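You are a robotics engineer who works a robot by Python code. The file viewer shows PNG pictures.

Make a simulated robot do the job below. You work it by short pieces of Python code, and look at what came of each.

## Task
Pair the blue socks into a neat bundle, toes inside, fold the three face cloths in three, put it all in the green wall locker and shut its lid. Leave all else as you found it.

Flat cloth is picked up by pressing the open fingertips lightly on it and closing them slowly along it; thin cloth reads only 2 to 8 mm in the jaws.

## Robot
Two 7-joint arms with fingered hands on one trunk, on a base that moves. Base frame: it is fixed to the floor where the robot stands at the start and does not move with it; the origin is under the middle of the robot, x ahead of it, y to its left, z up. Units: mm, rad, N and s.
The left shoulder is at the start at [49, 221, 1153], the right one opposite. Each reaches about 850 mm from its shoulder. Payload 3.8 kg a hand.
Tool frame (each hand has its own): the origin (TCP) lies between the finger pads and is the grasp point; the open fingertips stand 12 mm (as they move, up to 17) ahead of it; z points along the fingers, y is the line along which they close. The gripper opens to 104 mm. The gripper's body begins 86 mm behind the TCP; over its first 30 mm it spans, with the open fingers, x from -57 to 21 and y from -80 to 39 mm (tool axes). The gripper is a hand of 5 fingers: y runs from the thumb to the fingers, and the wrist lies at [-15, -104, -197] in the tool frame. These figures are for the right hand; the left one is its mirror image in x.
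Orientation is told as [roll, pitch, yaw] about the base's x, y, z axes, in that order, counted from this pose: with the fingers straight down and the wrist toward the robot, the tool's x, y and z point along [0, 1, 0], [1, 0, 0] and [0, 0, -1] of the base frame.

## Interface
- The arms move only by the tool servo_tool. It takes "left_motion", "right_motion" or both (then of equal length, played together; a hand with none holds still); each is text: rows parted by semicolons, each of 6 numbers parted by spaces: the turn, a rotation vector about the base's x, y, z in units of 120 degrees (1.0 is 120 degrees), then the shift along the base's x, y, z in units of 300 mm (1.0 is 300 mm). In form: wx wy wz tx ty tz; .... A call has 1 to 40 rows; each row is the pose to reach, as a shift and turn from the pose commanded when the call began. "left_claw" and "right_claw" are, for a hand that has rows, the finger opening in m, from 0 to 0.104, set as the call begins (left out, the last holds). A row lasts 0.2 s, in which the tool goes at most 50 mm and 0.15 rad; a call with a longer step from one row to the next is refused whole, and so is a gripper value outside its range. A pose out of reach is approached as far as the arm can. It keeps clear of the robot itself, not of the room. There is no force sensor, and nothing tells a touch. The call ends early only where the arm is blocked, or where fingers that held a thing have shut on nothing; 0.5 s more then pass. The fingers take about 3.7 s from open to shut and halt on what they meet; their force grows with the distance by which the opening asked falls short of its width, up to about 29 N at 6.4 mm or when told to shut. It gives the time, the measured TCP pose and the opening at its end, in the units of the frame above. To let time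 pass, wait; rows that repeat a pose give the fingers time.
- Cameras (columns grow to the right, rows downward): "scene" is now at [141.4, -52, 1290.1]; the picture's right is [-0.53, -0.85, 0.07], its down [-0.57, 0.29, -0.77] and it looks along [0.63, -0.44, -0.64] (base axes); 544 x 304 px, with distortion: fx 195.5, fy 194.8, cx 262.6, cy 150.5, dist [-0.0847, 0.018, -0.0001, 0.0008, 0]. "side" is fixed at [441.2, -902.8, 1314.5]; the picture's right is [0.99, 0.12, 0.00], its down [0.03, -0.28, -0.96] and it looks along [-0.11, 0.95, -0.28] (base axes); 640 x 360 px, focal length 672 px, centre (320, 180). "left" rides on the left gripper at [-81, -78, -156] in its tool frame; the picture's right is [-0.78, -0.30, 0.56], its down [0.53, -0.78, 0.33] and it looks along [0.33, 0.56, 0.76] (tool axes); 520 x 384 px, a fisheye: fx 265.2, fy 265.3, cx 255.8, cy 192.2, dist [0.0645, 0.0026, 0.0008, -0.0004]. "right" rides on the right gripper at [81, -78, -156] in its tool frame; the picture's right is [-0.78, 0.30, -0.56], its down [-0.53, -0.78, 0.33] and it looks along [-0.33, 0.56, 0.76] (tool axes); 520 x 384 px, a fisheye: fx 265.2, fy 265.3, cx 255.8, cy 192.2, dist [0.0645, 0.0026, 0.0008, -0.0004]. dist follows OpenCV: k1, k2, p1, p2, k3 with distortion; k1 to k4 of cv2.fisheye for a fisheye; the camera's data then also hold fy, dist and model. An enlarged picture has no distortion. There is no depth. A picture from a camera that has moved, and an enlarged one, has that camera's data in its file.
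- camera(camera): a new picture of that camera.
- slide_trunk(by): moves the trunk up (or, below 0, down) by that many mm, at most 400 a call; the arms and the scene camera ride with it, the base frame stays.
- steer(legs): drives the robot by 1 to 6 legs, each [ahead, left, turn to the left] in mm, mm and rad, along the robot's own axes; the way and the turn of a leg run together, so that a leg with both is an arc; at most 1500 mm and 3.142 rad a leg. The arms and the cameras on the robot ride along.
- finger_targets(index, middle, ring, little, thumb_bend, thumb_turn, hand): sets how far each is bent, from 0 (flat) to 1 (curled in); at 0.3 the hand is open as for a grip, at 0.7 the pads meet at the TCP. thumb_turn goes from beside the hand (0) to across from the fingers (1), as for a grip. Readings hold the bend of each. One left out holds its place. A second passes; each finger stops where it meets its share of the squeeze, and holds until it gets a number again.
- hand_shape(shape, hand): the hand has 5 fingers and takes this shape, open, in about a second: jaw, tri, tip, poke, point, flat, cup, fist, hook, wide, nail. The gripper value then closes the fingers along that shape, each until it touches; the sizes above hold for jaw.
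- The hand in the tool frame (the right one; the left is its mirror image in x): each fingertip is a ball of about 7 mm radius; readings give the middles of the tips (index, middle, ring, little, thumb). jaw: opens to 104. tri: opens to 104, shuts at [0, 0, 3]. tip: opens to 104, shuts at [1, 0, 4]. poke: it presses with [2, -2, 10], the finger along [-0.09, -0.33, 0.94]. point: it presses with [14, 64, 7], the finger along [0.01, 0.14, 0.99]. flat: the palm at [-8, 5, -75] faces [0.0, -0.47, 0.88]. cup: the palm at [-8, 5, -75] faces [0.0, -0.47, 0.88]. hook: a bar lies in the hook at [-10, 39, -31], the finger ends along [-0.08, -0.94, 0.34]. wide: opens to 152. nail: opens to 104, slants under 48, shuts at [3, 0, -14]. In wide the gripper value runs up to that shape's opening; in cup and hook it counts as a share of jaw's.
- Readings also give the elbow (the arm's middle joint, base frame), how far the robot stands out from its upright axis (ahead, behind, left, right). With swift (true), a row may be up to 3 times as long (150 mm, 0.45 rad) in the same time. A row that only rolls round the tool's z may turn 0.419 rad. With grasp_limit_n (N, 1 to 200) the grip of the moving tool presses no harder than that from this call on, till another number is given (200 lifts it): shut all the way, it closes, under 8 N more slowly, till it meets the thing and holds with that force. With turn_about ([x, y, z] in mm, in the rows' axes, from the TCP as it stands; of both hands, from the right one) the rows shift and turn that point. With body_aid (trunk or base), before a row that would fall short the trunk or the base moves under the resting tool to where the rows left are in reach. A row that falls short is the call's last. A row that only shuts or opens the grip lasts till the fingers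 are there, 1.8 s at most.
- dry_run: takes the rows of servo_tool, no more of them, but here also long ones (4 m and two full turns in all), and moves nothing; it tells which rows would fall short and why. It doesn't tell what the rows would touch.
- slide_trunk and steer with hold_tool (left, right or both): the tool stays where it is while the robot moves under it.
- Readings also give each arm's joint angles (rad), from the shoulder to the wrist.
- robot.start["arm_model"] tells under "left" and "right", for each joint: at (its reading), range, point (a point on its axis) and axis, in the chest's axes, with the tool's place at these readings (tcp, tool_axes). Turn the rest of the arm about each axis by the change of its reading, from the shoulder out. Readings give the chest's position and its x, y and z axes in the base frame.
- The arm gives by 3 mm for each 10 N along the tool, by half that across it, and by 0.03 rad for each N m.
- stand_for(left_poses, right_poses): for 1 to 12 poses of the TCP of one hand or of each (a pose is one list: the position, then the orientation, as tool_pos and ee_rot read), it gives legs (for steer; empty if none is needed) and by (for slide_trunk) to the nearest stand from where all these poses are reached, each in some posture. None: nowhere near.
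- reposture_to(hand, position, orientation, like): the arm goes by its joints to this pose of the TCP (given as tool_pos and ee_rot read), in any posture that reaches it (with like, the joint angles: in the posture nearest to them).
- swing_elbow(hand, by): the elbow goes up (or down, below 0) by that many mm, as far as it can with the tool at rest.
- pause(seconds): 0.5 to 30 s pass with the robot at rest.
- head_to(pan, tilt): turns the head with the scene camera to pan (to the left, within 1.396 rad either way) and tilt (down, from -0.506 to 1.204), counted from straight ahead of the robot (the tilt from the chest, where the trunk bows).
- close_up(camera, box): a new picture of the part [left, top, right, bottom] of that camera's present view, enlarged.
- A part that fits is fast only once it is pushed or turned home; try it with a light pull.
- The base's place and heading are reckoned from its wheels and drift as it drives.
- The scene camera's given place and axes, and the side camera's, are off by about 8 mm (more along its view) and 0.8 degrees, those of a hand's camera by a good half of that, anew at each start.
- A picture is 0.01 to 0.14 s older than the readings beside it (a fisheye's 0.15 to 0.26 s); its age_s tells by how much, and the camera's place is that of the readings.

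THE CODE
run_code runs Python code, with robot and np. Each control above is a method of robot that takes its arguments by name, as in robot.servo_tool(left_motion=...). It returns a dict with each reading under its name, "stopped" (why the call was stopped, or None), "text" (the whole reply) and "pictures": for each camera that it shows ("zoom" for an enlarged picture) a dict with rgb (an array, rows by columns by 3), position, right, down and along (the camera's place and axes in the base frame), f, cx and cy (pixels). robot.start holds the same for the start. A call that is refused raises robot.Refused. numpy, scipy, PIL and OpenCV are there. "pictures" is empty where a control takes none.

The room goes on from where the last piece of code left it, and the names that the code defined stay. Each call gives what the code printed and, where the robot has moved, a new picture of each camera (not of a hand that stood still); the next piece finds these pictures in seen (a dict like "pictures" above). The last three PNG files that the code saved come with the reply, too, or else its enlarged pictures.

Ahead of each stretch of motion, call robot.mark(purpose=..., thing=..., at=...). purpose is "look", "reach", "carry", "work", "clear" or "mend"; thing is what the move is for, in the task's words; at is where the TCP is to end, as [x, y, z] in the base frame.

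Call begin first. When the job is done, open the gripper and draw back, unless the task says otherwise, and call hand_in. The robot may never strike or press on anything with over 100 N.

Request:
begin()

```text
The code runs in /workdir/runs/start0.
time: 0.0
left_tool_pos: [490.7, -88.6, 1156.5]
left_ee_rot: [0.0, 0.003, 0.007]
left_width: 103.6
left_shape: jaw
left_bend: [0.3, 0.3, 0.3, 0.3, 0.3, 0.97]
left_fingertips: [[-5.5, 58.3, 2.8], [11.3, 58.9, 3.6], [27.7, 60.2, 0.2], [42.5, 56.9, -20.3], [0.0, -59.3, 1.8]]
left_joint angles: [2.065, 0.145, -1.37, 1.513, 1.278, -1.71, 1.325]
left_elbow: [320.9, 234.9, 1260.9]
right_tool_pos: [297.4, -461.1, 1116.9]
right_ee_rot: [0.002, 0.005, -0.003]
right_width: 103.6
right_shape: jaw
right_bend: [0.3, 0.3, 0.3, 0.3, 0.3, 0.97]
right_fingertips: [[6.6, 57.9, 3.1], [-10.8, 59.2, 4.4], [-28.3, 59.2, 0.4], [-42.6, 56.7, -19.4], [0.4, -58.5, 2.5]]
right_joint angles: [-0.735, 1.077, 1.67, 2.203, 1.637, -1.709, 0.145]
right_elbow: [-38.9, -492.1, 1082.0]
trunk travel left (down, up): [-230.0, 226.0]
robot x, y, heading: [2.6, 3.1, -0.004]
stands out: [560.0, 320.0, 300.0, 550.0]
chest position: [9.2, -0.3, 1157.6]
chest axes: [[0.9909, 0.0001, -0.135], [0.0, 1.0, 0.0001], [0.135, -0.0001, 0.9909]]
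head pan, tilt: [-0.559, 0.576]
at 0 s; pictures: scene, right, left, side
```

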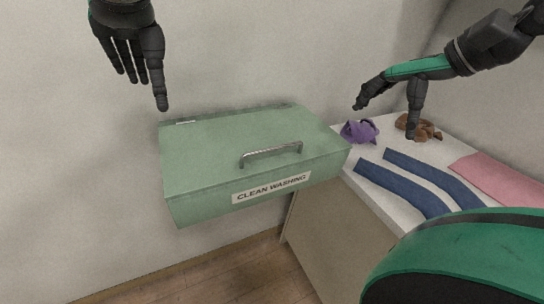

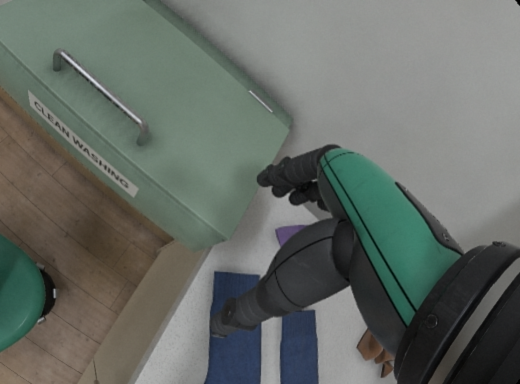

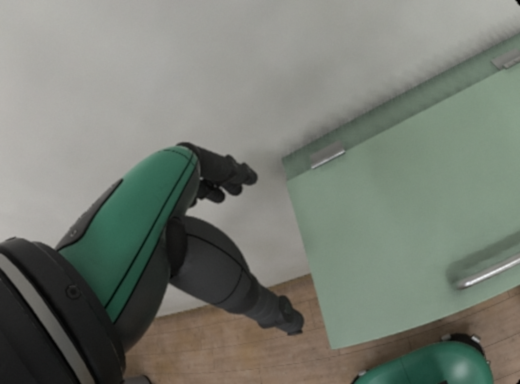

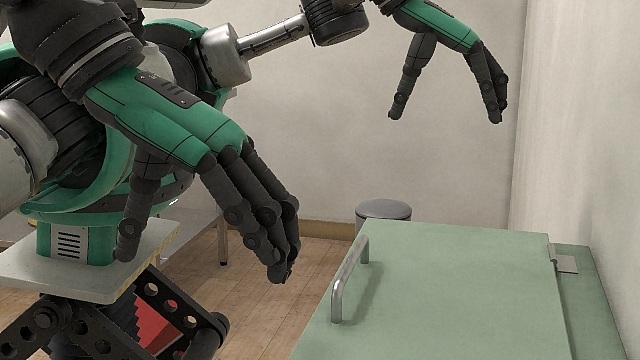

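```python
import json
print(robot.start.keys())
for k,v in robot.start.items():
    if k not in('pictures','text'): print(k, v)
for c,p in robot.start['pictures'].items():
    print(c, {k:v for k,v in p.items() if k!='rgb'})
print([m for m in dir(robot) if not m.startswith('_')])
```

```text
dict_keys(['stopped', 'text', 'time', 'left_tool_pos', 'left_ee_rot', 'left_width', 'left_shape', 'left_bend', 'left_fingertips', 'left_joint angles', 'left_elbow', 'right_tool_pos', 'right_ee_rot', 'right_width', 'right_shape', 'right_bend', 'right_fingertips', 'right_joint angles', 'right_elbow', 'trunk travel left (down, up)', 'robot x, y, heading', 'stands out', 'chest position', 'chest axes', 'head pan, tilt', 'pictures', 'arm_model'])
stopped None
time 0.0
left_tool_pos [490.7, -88.6, 1156.5]
left_ee_rot [0.0, 0.003, 0.007]
left_width 103.6
left_shape jaw
left_bend [0.3, 0.3, 0.3, 0.3, 0.3, 0.97]
left_fingertips [[-5.5, 58.3, 2.8], [11.3, 58.9, 3.6], [27.7, 60.2, 0.2], [42.5, 56.9, -20.3], [0.0, -59.3, 1.8]]
left_joint angles [2.065, 0.145, -1.37, 1.513, 1.278, -1.71, 1.325]
left_elbow [320.9, 234.9, 1260.9]
right_tool_pos [297.4, -461.1, 1116.9]
right_ee_rot [0.002, 0.005, -0.003]
right_width 103.6
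right_shape jaw
right_bend [0.3, 0.3, 0.3, 0.3, 0.3, 0.97]
right_fingertips [[6.6, 57.9, 3.1], [-10.8, 59.2, 4.4], [-28.3, 59.2, 0.4], [-42.6, 56.7, -19.4], [0.4, -58.5, 2.5]]
right_joint angles [-0.735, 1.077, 1.67, 2.203, 1.637, -1.709, 0.145]
right_elbow [-38.9, -492.1, 1082.0]
trunk travel left (down, up) [-230.0, 226.0]
robot x, y, heading [2.6, 3.1, -0.004]
stands out [560.0, 320.0, 300.0, 550.0]
chest position [9.2, -0.3, 1157.6]
chest axes [[0.9909, 0.0001, -0.135], [0.0, 1.0, 0.0001], [0.135, -0.0001, 0.9909]]
head pan, tilt [-0.559, 0.576]
arm_model {'left': {'at': [2.0642, 0.14521, -1.37061, 1.51303, 1.27741, -1.70972, 1.32523], 'range': [[-1.15192, 2.96706], [-0.40143, 2.56563], [-2.56563, 2.56563], [0.03491, 2.51327], [-2.86234, 2.86234], [-2.00713, 2.00713], [-3.00197, 3.00197]], 'point': [[39.8, 152.2, 0.2], [39.8, 221.3, 0.2], [116.1, 233.9, 41.3], [295.1, 234.8, 144.3], [329.3, 140.0, 186.0], [347.4, -74.0, 246.0], [386.0, -73.8, 206.8]], 'axis': [[0.0, -1.0, 0.0001], [-0.4738, 0.0001, 0.8806], [-0.8714, -0.1447, -0.4688], [0.4897, -0.1968, -0.8494], [-0.081, 0.9597, -0.2691], [-0.6894, -0.2489, -0.6803], [-0.7017, -0.0037, 0.7125]], 'slides': [False, False, False, False, False, False, False], 'tcp': [477.0, -88.4, 64.2], 'tool_axes': [[-0.0069, 1.0, -0.0016], [0.9913, 0.007, 0.1316], [0.1316, -0.0007, -0.9913]]}, 'right': {'at': [-0.73566, 1.07669, 1.66993, 2.20208, 1.63677, -1.70903, 0.14504], 'range': [[-1.15192, 2.96706], [-0.40143, 2.56563], [-2.56563, 2.56563], [0.03491, 2.51327], [-2.86234, 2.86234], [-2.00713, 2.00713], [-3.00197, 3.00197]], 'point': [[39.8, -151.9, 0.3], [39.8, -220.9, 0.3], [11.9, -298.1, -30.5], [-38.0, -492.0, -81.2], [26.7, -506.7, 5.3], [161.2, -475.8, 180.5], [199.7, -475.8, 141.3]], 'axis': [[0.0, -1.0, 0.0001], [-0.7416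, 0.0001, 0.6709], [-0.3182, -0.8804, -0.3516], [-0.7964, 0.047, 0.603], [0.603, 0.1386, 0.7856], [0.0991, -0.9902, 0.0987], [0.7009, -0.0009, -0.7132]], 'slides': [False, False, False, False, False, False, False], 'tcp': [290.6, -460.8, -1.4], 'tool_axes': [[0.0041, 1.0, 0.0027], [0.9914, -0.0044, 0.1305], [0.1306, 0.0021, -0.9914]]}}
scene {'position': array([ 141.4,  -52. , 1290.1]), 'right': array([-0.5254, -0.8479,  0.0714]), 'down': array([-0.571 ,  0.2891, -0.7684]), 'along': array([ 0.6308, -0.4445, -0.636 ]), 'f': 195.5, 'cx': 262.6, 'cy': 150.5, 'fy': 194.8, 'dist': array([-0.0847,  0.018 , -0.0001,  0.0008,  0.    ]), 'model': 'radial', 'age_s': 0.023}
right {'position': array([ 220.8, -379.7, 1272.8]), 'right': array([ 0.2955, -0.7782,  0.5542]), 'down': array([-0.7812, -0.5307, -0.3288]), 'along': array([ 0.5499, -0.3357, -0.7648]), 'f': 265.2, 'cx': 255.8, 'cy': 192.2, 'fy': 265.3, 'dist': array([ 0.0645,  0.0026,  0.0008, -0.0004]), 'model': 'fisheye', 'age_s': 0.225}
left {'position': array([ 414.7, -169.8, 1312.3]), 'right': array([-0.2933, -0.7791, -0.5541]), 'down': array([-0.7821,  0.5289, -0.3297]), 'along': array([ 0.5499,  0.3366, -0.7644]), 'f': 265.2, 'cx': 255.8, 'cy': 192.2, 'fy': 265.3, 'dist': array([ 0.0645,  0.0026,  0.0008, -0.0004]), 'model': 'fisheye', 'age_s': 0.213}
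side {'position': array([ 441.2, -902.8, 1314.5]), 'right': array([0.9934, 0.1151, 0.    ]), 'down': array([ 0.0326, -0.2815, -0.959 ]), 'along': array([-0.1103,  0.9526, -0.2834]), 'f': 671.8, 'cx': 320.0, 'cy': 180.0, 'age_s': 0.029}
['Refused', 'start']
at 0 s; pictures: none, as the robot has not moved
```

```python
import cv2
from PIL import Image
from scipy.spatial.transform import Rotation as Rot
def save(p,name,scale=1):
    im=Image.fromarray(p['rgb'] if isinstance(p,dict) else p)
    if scale!=1: im=im.resize((int(im.width*scale),int(im.height*scale)),Image.LANCZOS)
    im.save(name)
def ray(p,u,v):
    fx=p['f']; fy=p.get('fy',fx)
    K=np.array([[fx,0,p['cx']],[0,fy,p['cy']],[0,0,1.]])
    pt=np.array([[[u,v]]],float)
    m=p.get('model')
    if m=='fisheye':
        xd=(u-p['cx'])/fx; yd=(v-p['cy'])/fy; rd=np.hypot(xd,yd); k=p['dist']; th=rd
        for _ in range(20):
            th=th-(th*(1+k[0]*th**2+k[1]*th**4+k[2]*th**6+k[3]*th**8)-rd)/(1+3*k[0]*th**2+5*k[1]*th**4+7*k[2]*th**6+9*k[3]*th**8)
        c=np.array([np.sin(th)*xd/max(rd,1e-9),np.sin(th)*yd/max(rd,1e-9),np.cos(th)])
    elif m=='radial':
        q=cv2.undistortPointsIter(pt,K,np.array(p['dist'],float),None,None,(3,100,1e-9))[0,0]; c=np.array([q[0],q[1],1])
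    else: c=np.array([(u-p['cx'])/fx,(v-p['cy'])/fy,1])
    d=c[0]*np.array(p['right'])+c[1]*np.array(p['down'])+c[2]*np.array(p['along'])
    return np.array(p['position'],float), d/np.linalg.norm(d)
def onz(p,u,v,z):
    o,d=ray(p,u,v); return o+d*(z-o[2])/d[2]
def proj(p,X):
    X=np.atleast_2d(np.array(X,float))-p['position']
    c=np.stack([X@p['right'],X@p['down'],X@p['along']],1)
    fx=p['f']; fy=p.get('fy',fx); m=p.get('model')
    if m=='fisheye':
        r=np.hypot(c[:,0],c[:,1]); th=np.arctan2(r,c[:,2]); k=p['dist']
        td=th*(1+k[0]*th**2+k[1]*th**4+k[2]*th**6+k[3]*th**8)
        x=td*c[:,0]/np.maximum(r,1e-9); y=td*c[:,1]/np.maximum(r,1e-9)
    else:
        x=c[:,0]/c[:,2]; y=c[:,1]/c[:,2]
        if m=='radial':
            k=p['dist']; r2=x*x+y*y; s=1+k[0]*r2+k[1]*r2**2+k[4]*r2**3
            x,y=x*s+2*k[2]*x*y+k[3]*(r2+2*x*x), y*s+k[2]*(r2+2*y*y)+2*k[3]*x*y
    return np.stack([fx*x+p['cx'],fy*y+p['cy']],1)
def tri(*obs):
    A=np.zeros((3,3));b=np.zeros(3);rs=[]
    for p,u,v in obs:
        o,d=ray(p,u,v); M=np.eye(3)-np.outer(d,d); A+=M; b+=M@o; rs.append((o,M))
    X=np.linalg.solve(A,b)
    return X.round(1),[round(float(np.linalg.norm(M@(X-o))),1) for o,M in rs]
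S0=robot.start['pictures']
robot.mark(purpose='look',thing='socks and face cloths',at=[297,-461,1117])
r=robot.head_to(pan=-1.35,tilt=0.6)
print(r['text'])
```

```text
time: 1.5
left_tool_pos: [490.7, -88.6, 1156.6]
left_ee_rot: [0.0, 0.003, 0.007]
left_width: 103.6
left_shape: jaw
left_bend: [0.3, 0.3, 0.3, 0.3, 0.3, 0.97]
left_fingertips: [[-5.5, 58.3, 2.8], [11.3, 58.9, 3.6], [27.7, 60.2, 0.2], [42.5, 56.9, -20.3], [0.0, -59.3, 1.8]]
left_joint angles: [2.065, 0.145, -1.37, 1.513, 1.278, -1.71, 1.325]
left_elbow: [320.9, 234.9, 1260.9]
right_tool_pos: [297.3, -461.1, 1116.9]
right_ee_rot: [0.002, 0.005, -0.005]
right_width: 103.6
right_shape: jaw
right_bend: [0.3, 0.3, 0.3, 0.3, 0.3, 0.97]
right_fingertips: [[6.6, 57.9, 3.1], [-10.8, 59.2, 4.4], [-28.3, 59.2, 0.4], [-42.6, 56.7, -19.4], [0.4, -58.5, 2.5]]
right_joint angles: [-0.735, 1.077, 1.67, 2.203, 1.637, -1.709, 0.145]
right_elbow: [-38.9, -492.1, 1082.0]
trunk travel left (down, up): [-230.0, 226.0]
robot x, y, heading: [2.6, 3.1, -0.004]
stands out: [560.0, 320.0, 300.0, 550.0]
chest position: [9.2, -0.3, 1157.6]
chest axes: [[0.9909, 0.0001, -0.1349], [0.0, 1.0, 0.0001], [0.1349, -0.0001, 0.9909]]
head pan, tilt: [-1.349, 0.599]
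at 2 s; pictures: scene, side
```

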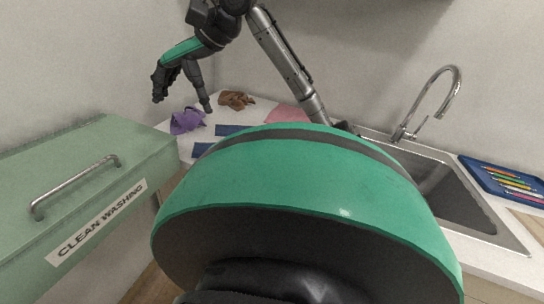

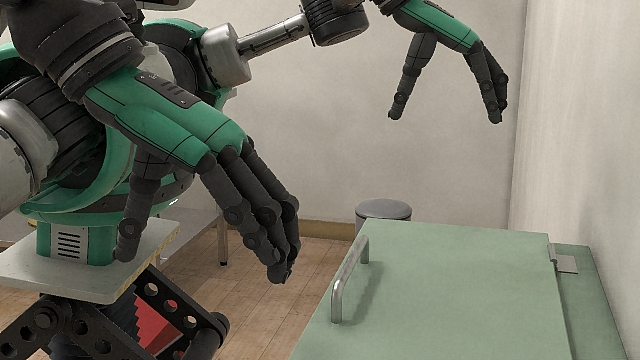

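```python
S1=dict(seen)
save(S0['scene'],'a.png',2.5)
z=robot.close_up(camera='scene',box=[130,60,370,195]); save(z['pictures']['zoom'],'b.png')
print(z['pictures']['zoom']['rgb'].shape)
save(S0['right'],'c.png',2)
```

```text
(307, 544, 3)
at 2 s; pictures: a.png, b.png, c.png
```

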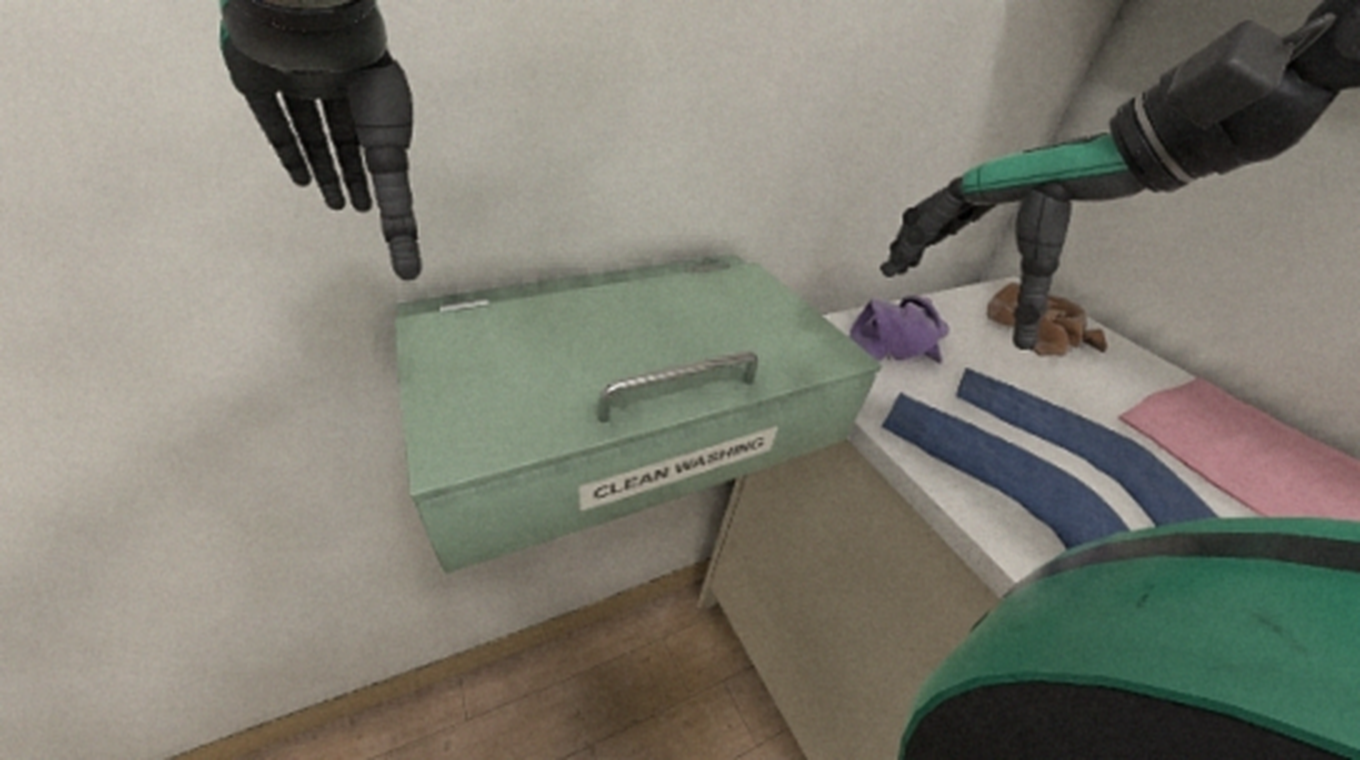

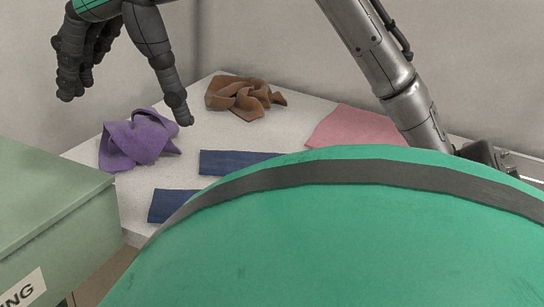

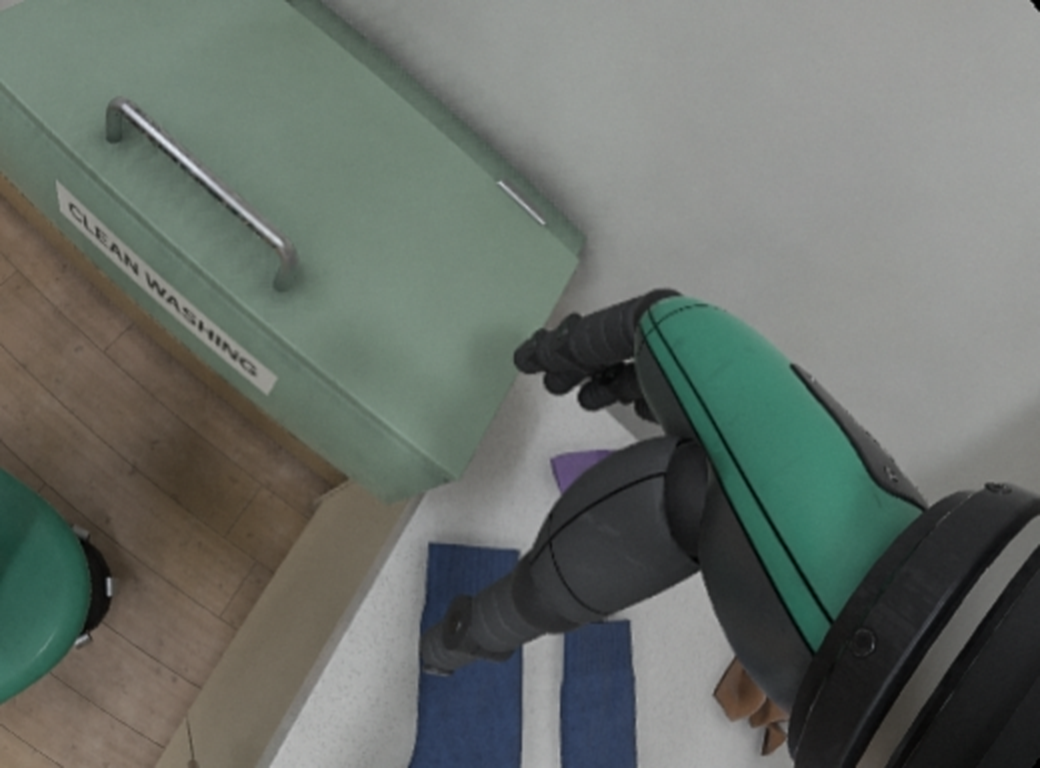

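```python
sc,ri,le,si=S0['scene'],S0['right'],S0['left'],S0['side']
print('lid front-left',tri((sc,413/2.5,494/2.5),(le,333,348)))
print('lid front-right',tri((sc,879/2.5,365/2.5),(ri,457/2,478/2)))
print('lid back-left',tri((sc,396/2.5,316/2.5),(le,287,180),(si,547,233)))
print('box back-left',tri((sc,396/2.5,303/2.5),(le,282,159),(si,589,246)))
print('box back-right',tri((sc,738/2.5,257/2.5),(ri,583/2,237/2)))
print('lid fl side',tri((sc,413/2.5,494/2.5),(le,333,348),(si,366,218)))
print('handle left foot',tri((sc,604/2.5,418/2.5),(ri,113/2,138/2),(si,365,262)))
print('handle right foot',tri((sc,750/2.5,381/2.5),(ri,283/2,287/2),(si,336,321)))
print('handle left top',tri((sc,606/2.5,391/2.5),(ri,117/2,103/2),(si,364,238)))
print('handle right top',tri((sc,752/2.5,356/2.5),(ri,290/2,252/2),(si,336,285)))
print('box bottom right',tri((sc,849/2.5,438/2.5),(ri,388/2,503/2)))
print('sock1 c1',tri((sc,881/2.5,426/2.5),(ri,429/2,543/2)))
print('sock1 c2',tri((sc,900/2.5,393/2.5),(ri,519/2,550/2)))
print('sock2 c2',tri((sc,966/2.5,369/2.5),(ri,629/2,620/2)))
```

```text
lid front-left (array([399. , -40.1, 990. ]), [10.2, 10.2])
lid front-right (array([ 348.7, -494.3,  983. ]), [2.9, 2.9])
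lid back-left (array([ 633.6,  -71.8, 1001.4]), [11.4, 14.4, 6.0])
box back-left (array([684.7, -76.1, 987.3]), [10.9, 14.7, 6.9])
box back-right (array([ 632.3, -526.5,  975.1]), [2.5, 2.5])
lid fl side (array([ 399.3,  -40.9, 1000.1]), [10.0, 12.8, 7.7])
handle left foot (array([ 407.6, -190.7,  998. ]), [3.7, 7.6, 8.3])
handle right foot (array([ 386.9, -337. , 1000.2]), [5.0, 7.8, 8.2])
handle left top (array([ 407.3, -192.9, 1028.4]), [4.1, 7.4, 7.9])
handle right top (array([ 386.8, -331.9, 1033.6]), [6.3, 8.5, 9.1])
box bottom right (array([ 344.4, -490.3,  875. ]), [1.2, 1.2])
sock1 c1 (array([ 329.7, -529.9,  887.9]), [3.5, 3.5])
sock1 c2 (array([ 360.8, -612.3,  884.2]), [3.1, 3.1])
sock2 c2 (array([ 347.1, -761.2,  882.1]), [3.5, 3.5])
at 2 s; pictures: none, as the robot has not moved
```

```python
Z=885
for n,(u,v) in dict(edge1=(857,425),edge2=(1015,582),wall1=(825,315),corner=(1015,277),back1=(1198,377),pink1=(1118,416),pink2=(1198,378),purple=(900,335),brown=(1045,330),sock1a=(881,426),sock1b=(900,393),sock2a=(956,396),sock2b=(966,369),s1e=(1065,548),s1f=(1130,530),s2e=(1155,525),s2f=(1215,515),pink3=(1255,515),pink4=(1360,455)).items():
    print(n,onz(sc,u/2.5,v/2.5,Z).round())
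s2=S1['scene']
for n,(u,v) in dict(sinkfl=(345,125),sinkfr=(530,257),sinkbr=(452,155),edge=(470,267),edge2=(543,292),tap=(395,140),tray=(460,155),corner=(222,89)).items():
    print(n,onz(s2,u,v,Z).round())
for u,v in[(420,497),(300,715),(265,765)]: print('edge r',onz(ri,u/2,v/2,Z).round())
for u,v in[(110,580),(60,500),(50,670)]: print('base',onz(ri,u/2,v/2,100).round(),onz(ri,u/2,v/2,250).round())
for u,v in[(700,605),(800,755)]: print('plinth',onz(sc,u/2.5,v/2.5,100).round())
save(s2,'a.png',2.5)
```

```text
edge1 [ 351. -507.  885.]
edge2 [ 127. -478.  885.]
wall1 [ 552. -665.  885.]
corner [  481. -1176.   885.]
back1 [  138. -1131.   885.]
pink1 [ 173. -871.  885.]
pink2 [  137. -1127.   885.]
purple [ 455. -736.  885.]
brown [  343. -1010.   885.]
sock1a [ 335. -533.  885.]
sock1b [ 364. -611.  885.]
sock2a [ 320. -681.  885.]
sock2b [ 349. -756.  885.]
s1e [ 117. -565.  885.]
s1f [  86. -658.  885.]
s2e [  71. -694.  885.]
s2f [  35. -781.  885.]
pink3 [   7. -829.  885.]
pink4 [  -47. -1121.   885.]
sinkfl [ -192. -1048.   885.]
sinkfr [-628. -476.  885.]
sinkbr [-720. -996.  885.]
edge [-426. -396.  885.]
edge2 [-568. -384.  885.]
tap [ -438. -1009.   885.]
tray [ -773. -1018.   885.]
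corner [  524. -1180.   885.]
edge r [ 357. -510.  885.]
edge r [ 172. -490.  885.]
edge r [ 130. -481.  885.]
base [ 151. -255.  100.] [ 160. -271.  250.]
base [233. -91. 100.] [ 231. -128.  250.]
base [ -58. -231.  100.] [ -23. -250.  250.]
plinth [ 511. -509.  100.]
plinth [ 140. -500.  100.]
at 2 s; pictures: a.png
```

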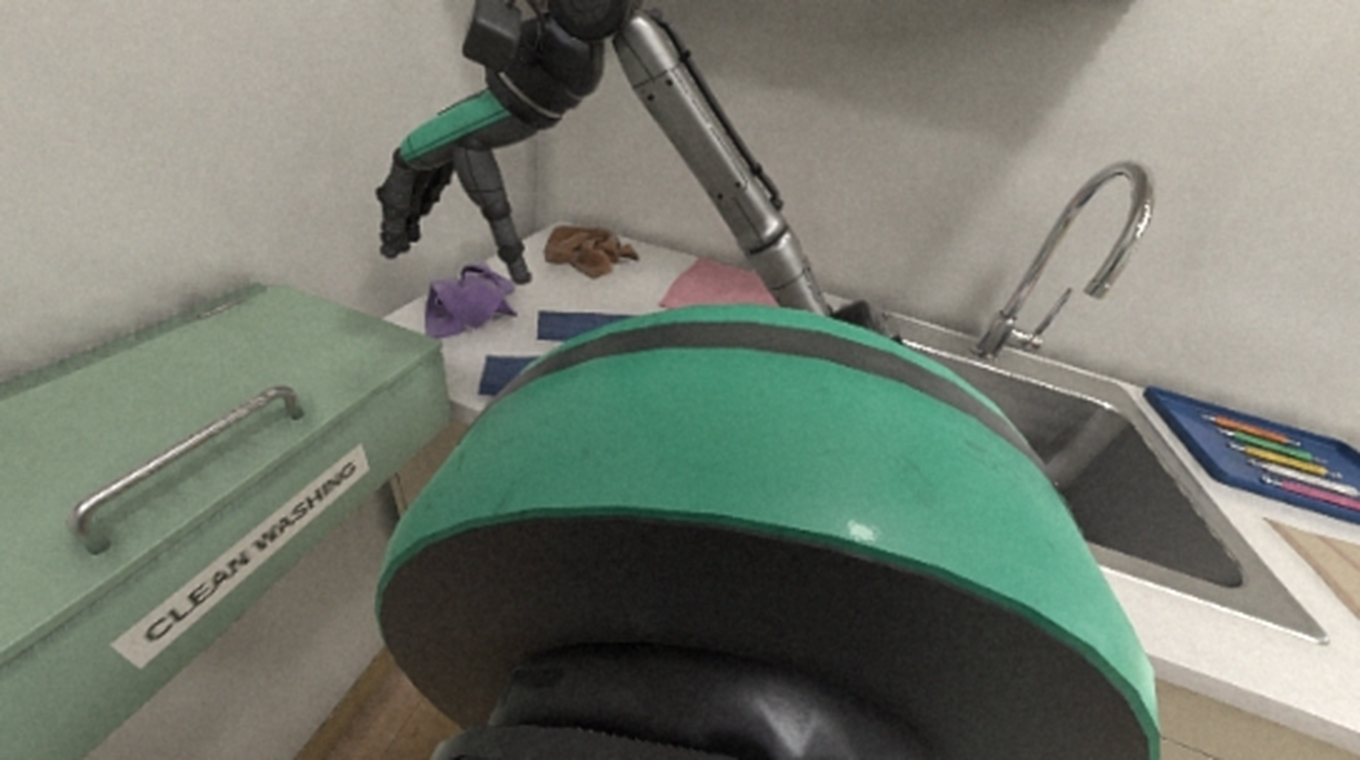

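```python
robot.mark(purpose='reach',thing='blue socks on the counter',at=[-150,-480,1156])
r=robot.steer(legs=[[0,0,-1.692]])
r=robot.head_to(pan=0.25,tilt=0.6)
print(r['text'])
```

```text
time: 8.0
left_tool_pos: [-153.2, -474.4, 1156.5]
left_ee_rot: [0.0, 0.003, -1.696]
left_width: 103.6
left_shape: jaw
left_bend: [0.3, 0.3, 0.3, 0.3, 0.3, 0.97]
left_fingertips: [[-5.5, 58.3, 2.8], [11.3, 58.9, 3.6], [27.7, 60.2, 0.2], [42.5, 56.9, -20.3], [0.0, -59.3, 1.8]]
left_joint angles: [2.065, 0.145, -1.37, 1.513, 1.278, -1.71, 1.325]
left_elbow: [190.1, -349.8, 1261.0]
right_tool_pos: [-496.5, -233.1, 1116.8]
right_ee_rot: [0.002, 0.005, -1.709]
right_width: 103.6
right_shape: jaw
right_bend: [0.3, 0.3, 0.3, 0.3, 0.3, 0.97]
right_fingertips: [[6.6, 57.9, 3.1], [-10.8, 59.2, 4.4], [-28.3, 59.2, 0.4], [-42.6, 56.7, -19.4], [0.4, -58.5, 2.5]]
right_joint angles: [-0.735, 1.077, 1.67, 2.203, 1.637, -1.709, 0.145]
right_elbow: [-482.9, 104.0, 1081.9]
trunk travel left (down, up): [-230.0, 226.0]
robot x, y, heading: [0.6, -0.7, -1.704]
stands out: [560.0, 380.0, 340.0, 550.0]
chest position: [-1.3, -9.3, 1157.7]
chest axes: [[-0.1317, -0.9821, -0.1349], [0.9911, -0.133, 0.0001], [-0.0181, -0.1337, 0.9909]]
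head pan, tilt: [0.251, 0.6]
at 8 s; pictures: scene, right, left, side
```

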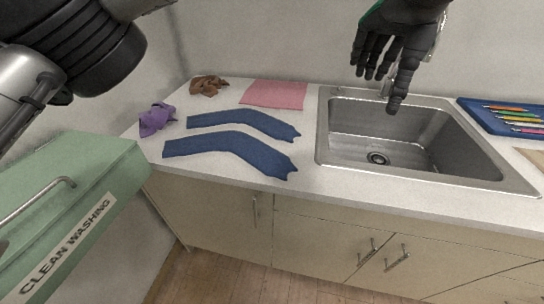

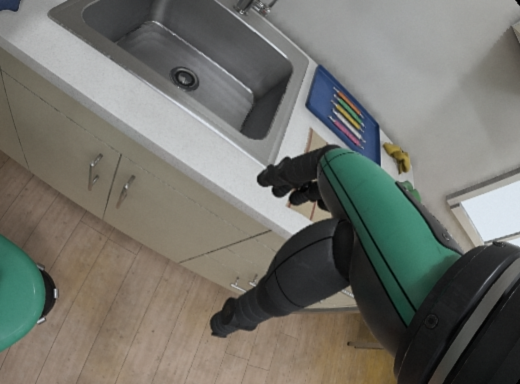

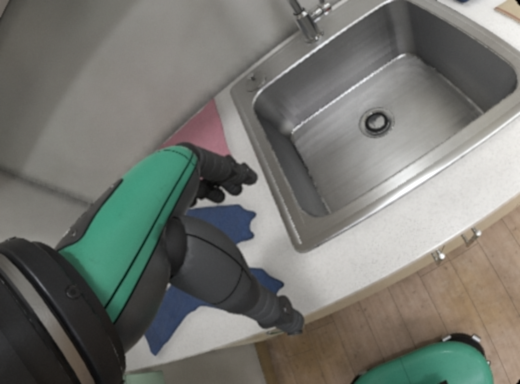

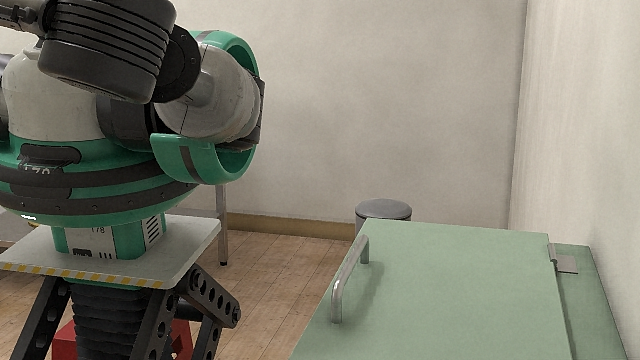

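```python
S2=dict(seen)
z1=robot.close_up(camera='scene',box=[125,60,325,190])['pictures']['zoom']; save(z1,'a.png',2)
z2=robot.close_up(camera='right',box=[290,50,450,220])['pictures']['zoom']; save(z2,'b.png',1.5)
z3=robot.close_up(camera='scene',box=[130,65,240,140])['pictures']['zoom']; save(z3,'c.png',2)
print({k:v for k,v in z1.items() if k!='rgb'})
```

```text
{'position': array([   3.5, -153.8, 1286.4]), 'right': array([-0.9928, -0.1147, -0.0336]), 'down': array([-0.0518,  0.6664, -0.7438]), 'along': array([ 0.1077, -0.7368, -0.6675]), 'f': 435.8, 'cx': 363.4, 'cy': 214.5, 'age_s': 0.047}
at 8 s; pictures: a.png, b.png, c.png
```

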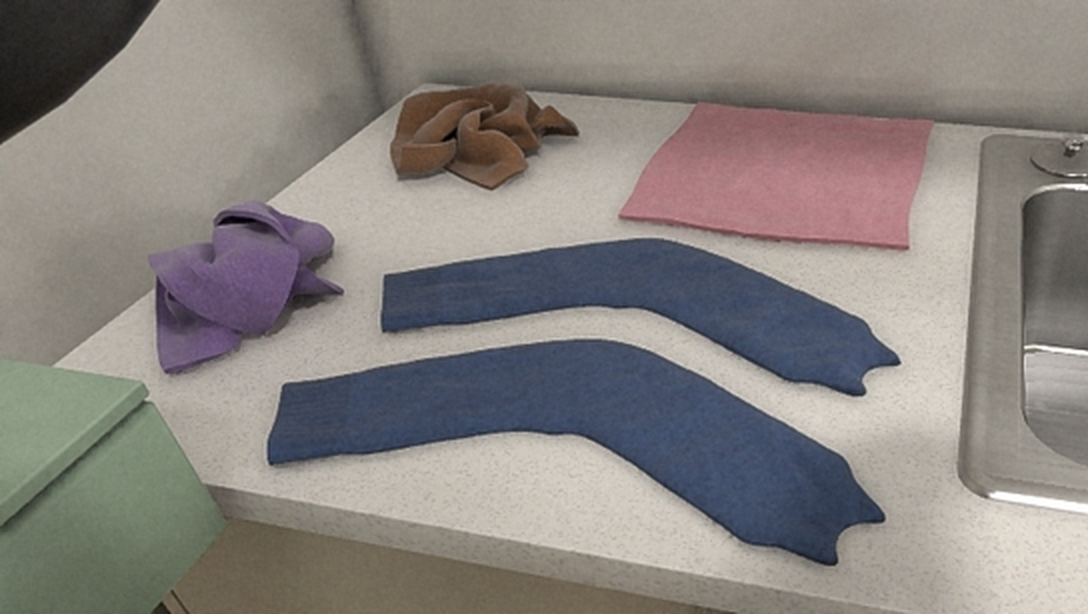

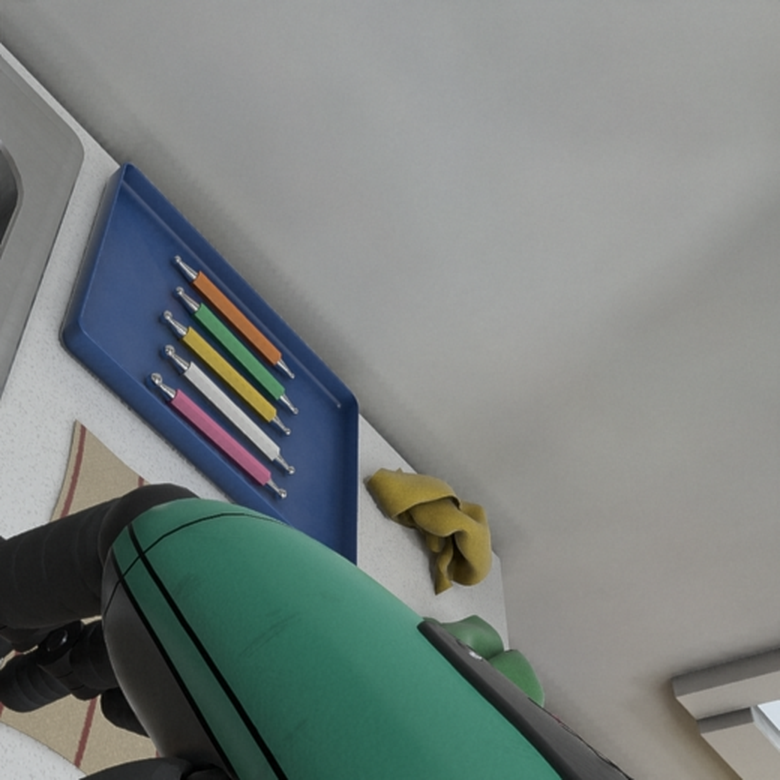

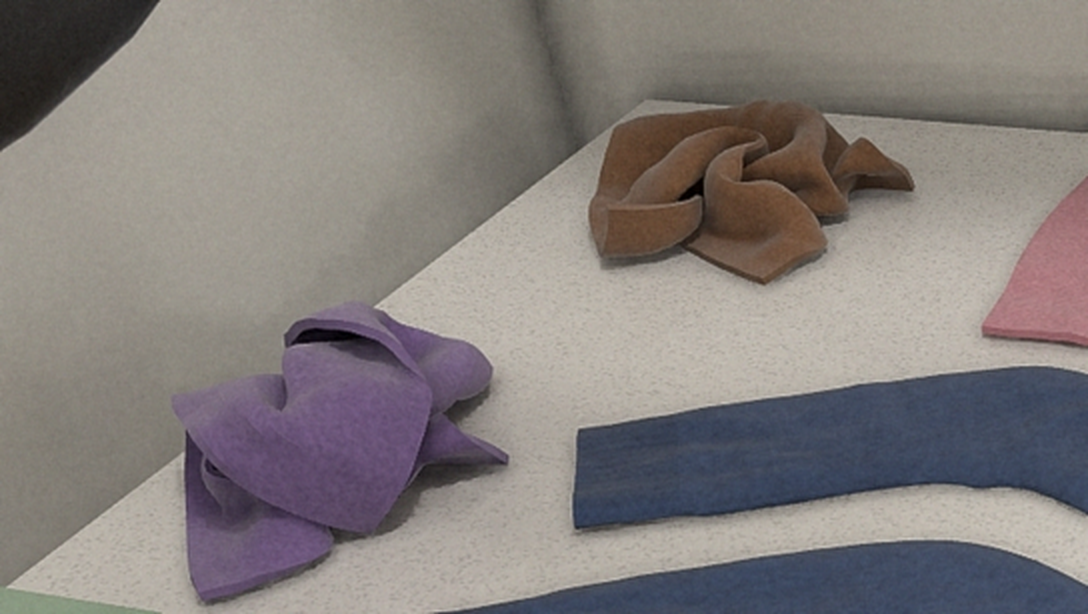

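```python
robot.mark(purpose='look',thing='face cloths',at=[-153,-474,1156])
r=robot.head_to(pan=-0.95,tilt=0.3)
p=robot.camera(camera='scene')['pictures']['scene']; S3=p
save(p,'a.png',2.5)
```

```text
at 10 s; pictures: scene, side, a.png
```

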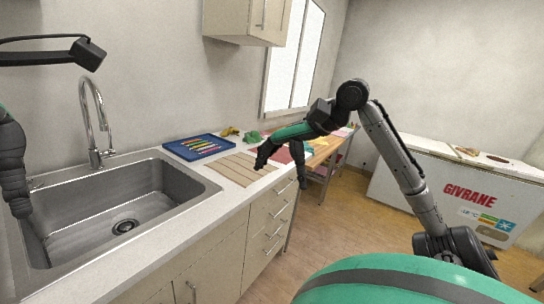

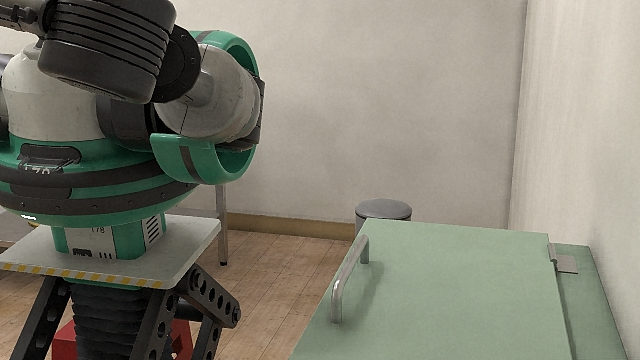

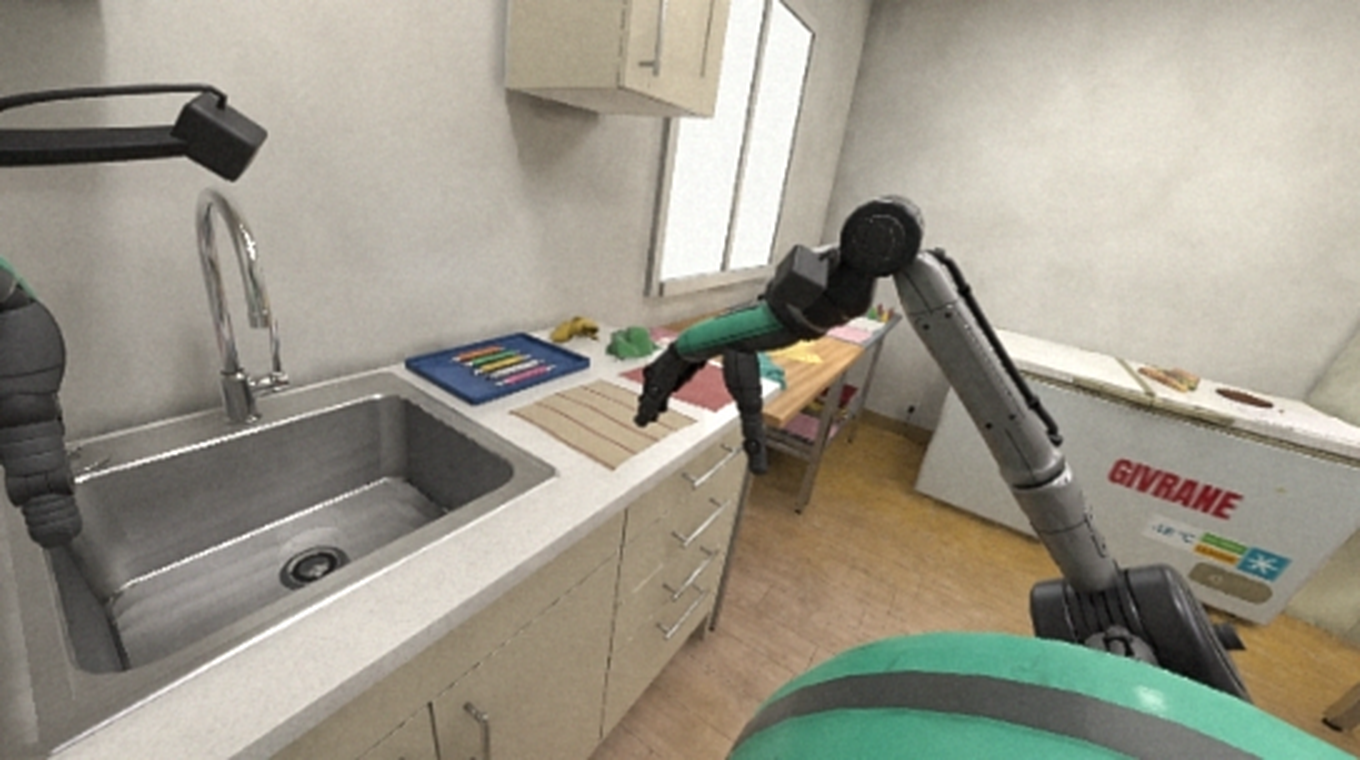

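```python
z4=robot.close_up(camera='scene',box=[190,110,320,195])['pictures']['zoom']; save(z4,'a.png',2.4)
z5=robot.close_up(camera='scene',box=[270,105,370,185])['pictures']['zoom']; save(z5,'b.png',2)
z6=robot.close_up(camera='scene',box=[400,120,544,200])['pictures']['zoom']; save(z6,'c.png',2)
for n,(u,v) in dict(st1=(511,411),st2=(600,379),st3=(697,421),st4=(614,469),red1=(620,375),red2=(716,410)).items():
    print(n,onz(S3,u/2.5,v/2.5,Z).round())
for n,(u,v) in dict(p1=(619,217),p2=(697,103),p3=(935,121),p4=(909,248)).items():
    print(n,onz(z1,u/2,v/2,Z).round())
```

```text
st1 [-729. -711.  885.]
st2 [-979. -675.  885.]
st3 [-932. -409.  885.]
st4 [-683. -446.  885.]
red1 [-1032.  -654.   885.]
red2 [-1008.  -398.   885.]
p1 [ 206. -890.  885.]
p2 [  170. -1169.   885.]
p3 [ -105. -1126.   885.]
p4 [ -65. -848.  885.]
at 10 s; pictures: a.png, b.png, c.png
```

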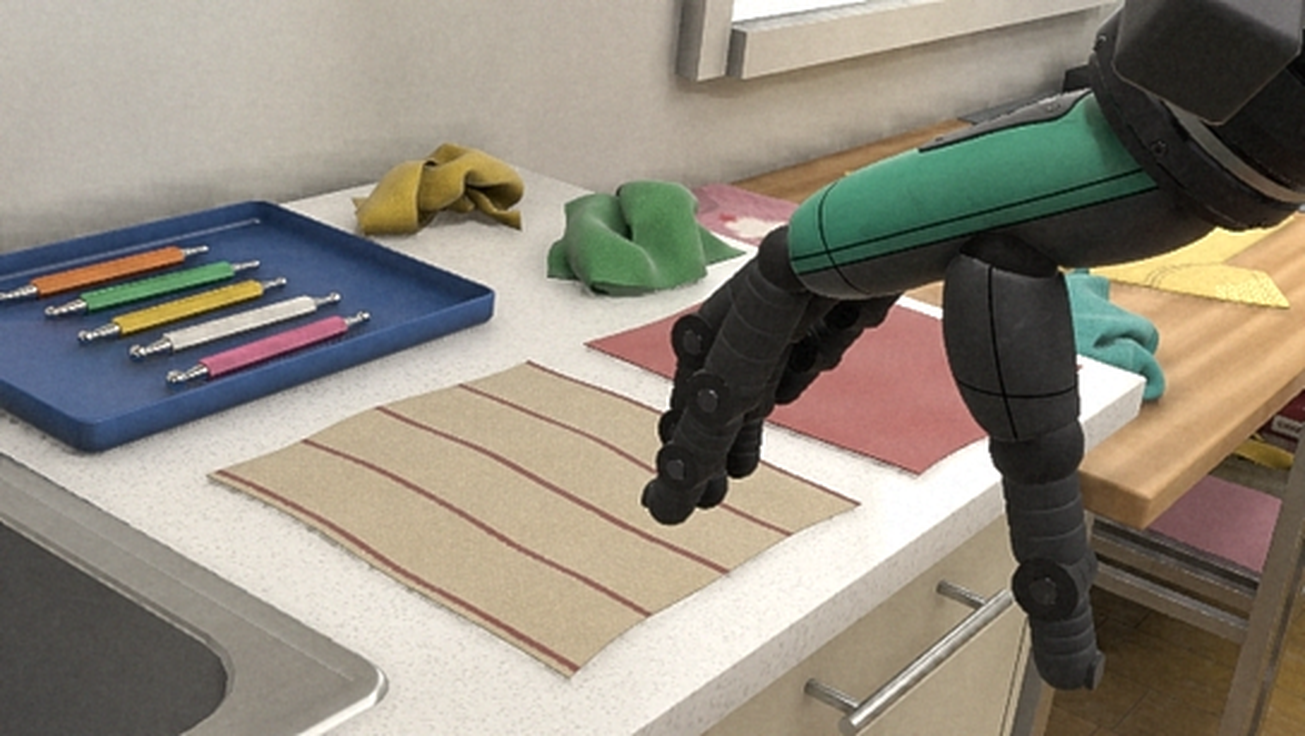

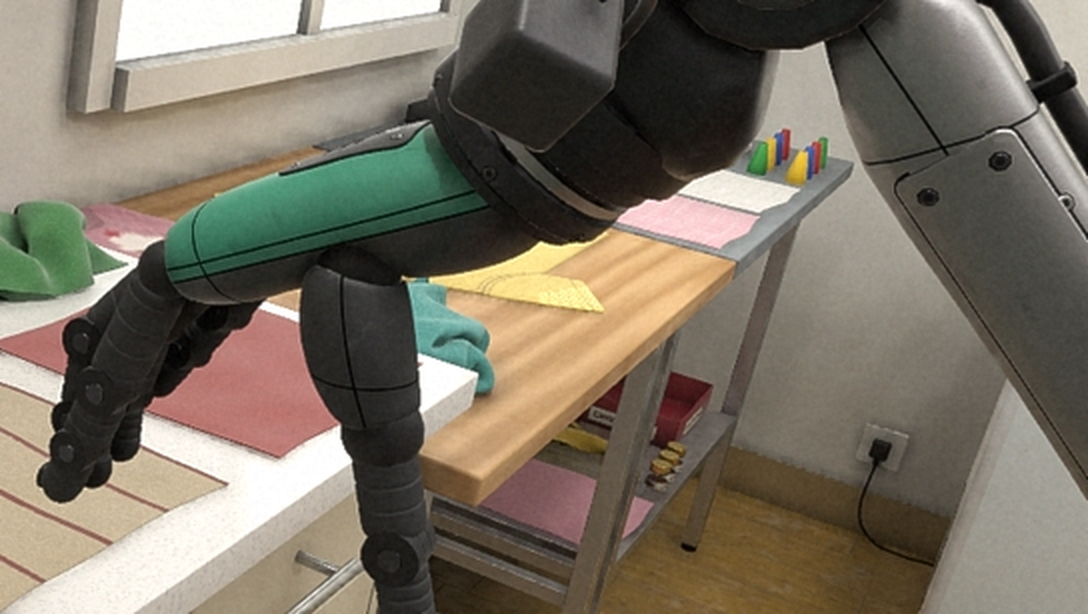

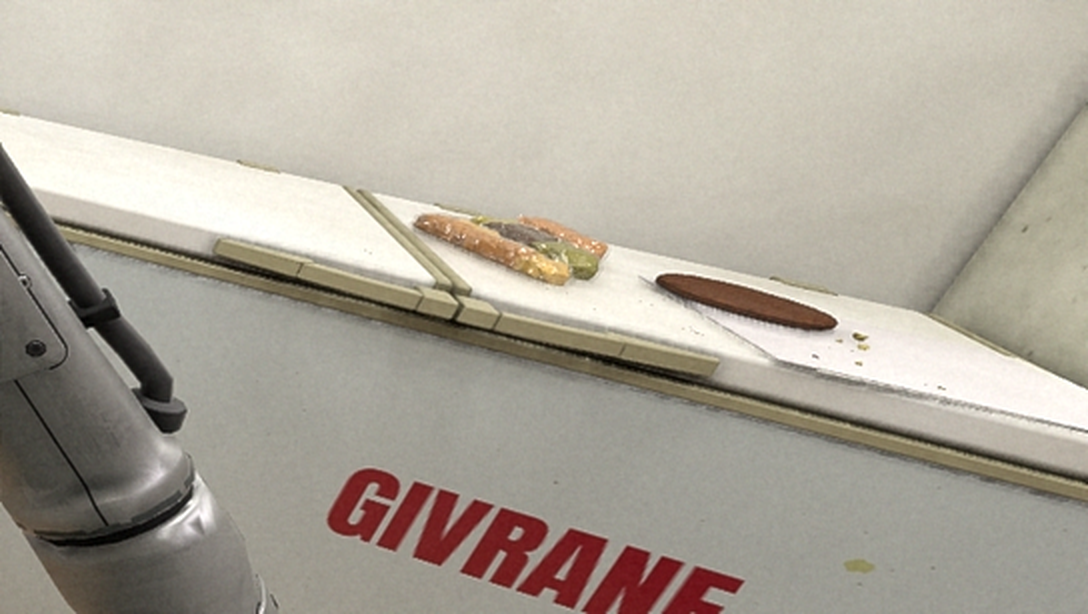

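```python
za=robot.close_up(camera='scene',box=[200,140,290,191])['pictures']['zoom']; save(za,'a.png',2.4)
zb=robot.close_up(camera='left',box=[150,85,250,165])['pictures']['zoom']; save(zb,'b.png',2)
zc=robot.close_up(camera='scene',box=[240,122,330,173])['pictures']['zoom']; save(zc,'c.png',2.4)
```

```text
at 10 s; pictures: a.png, b.png, c.png
```

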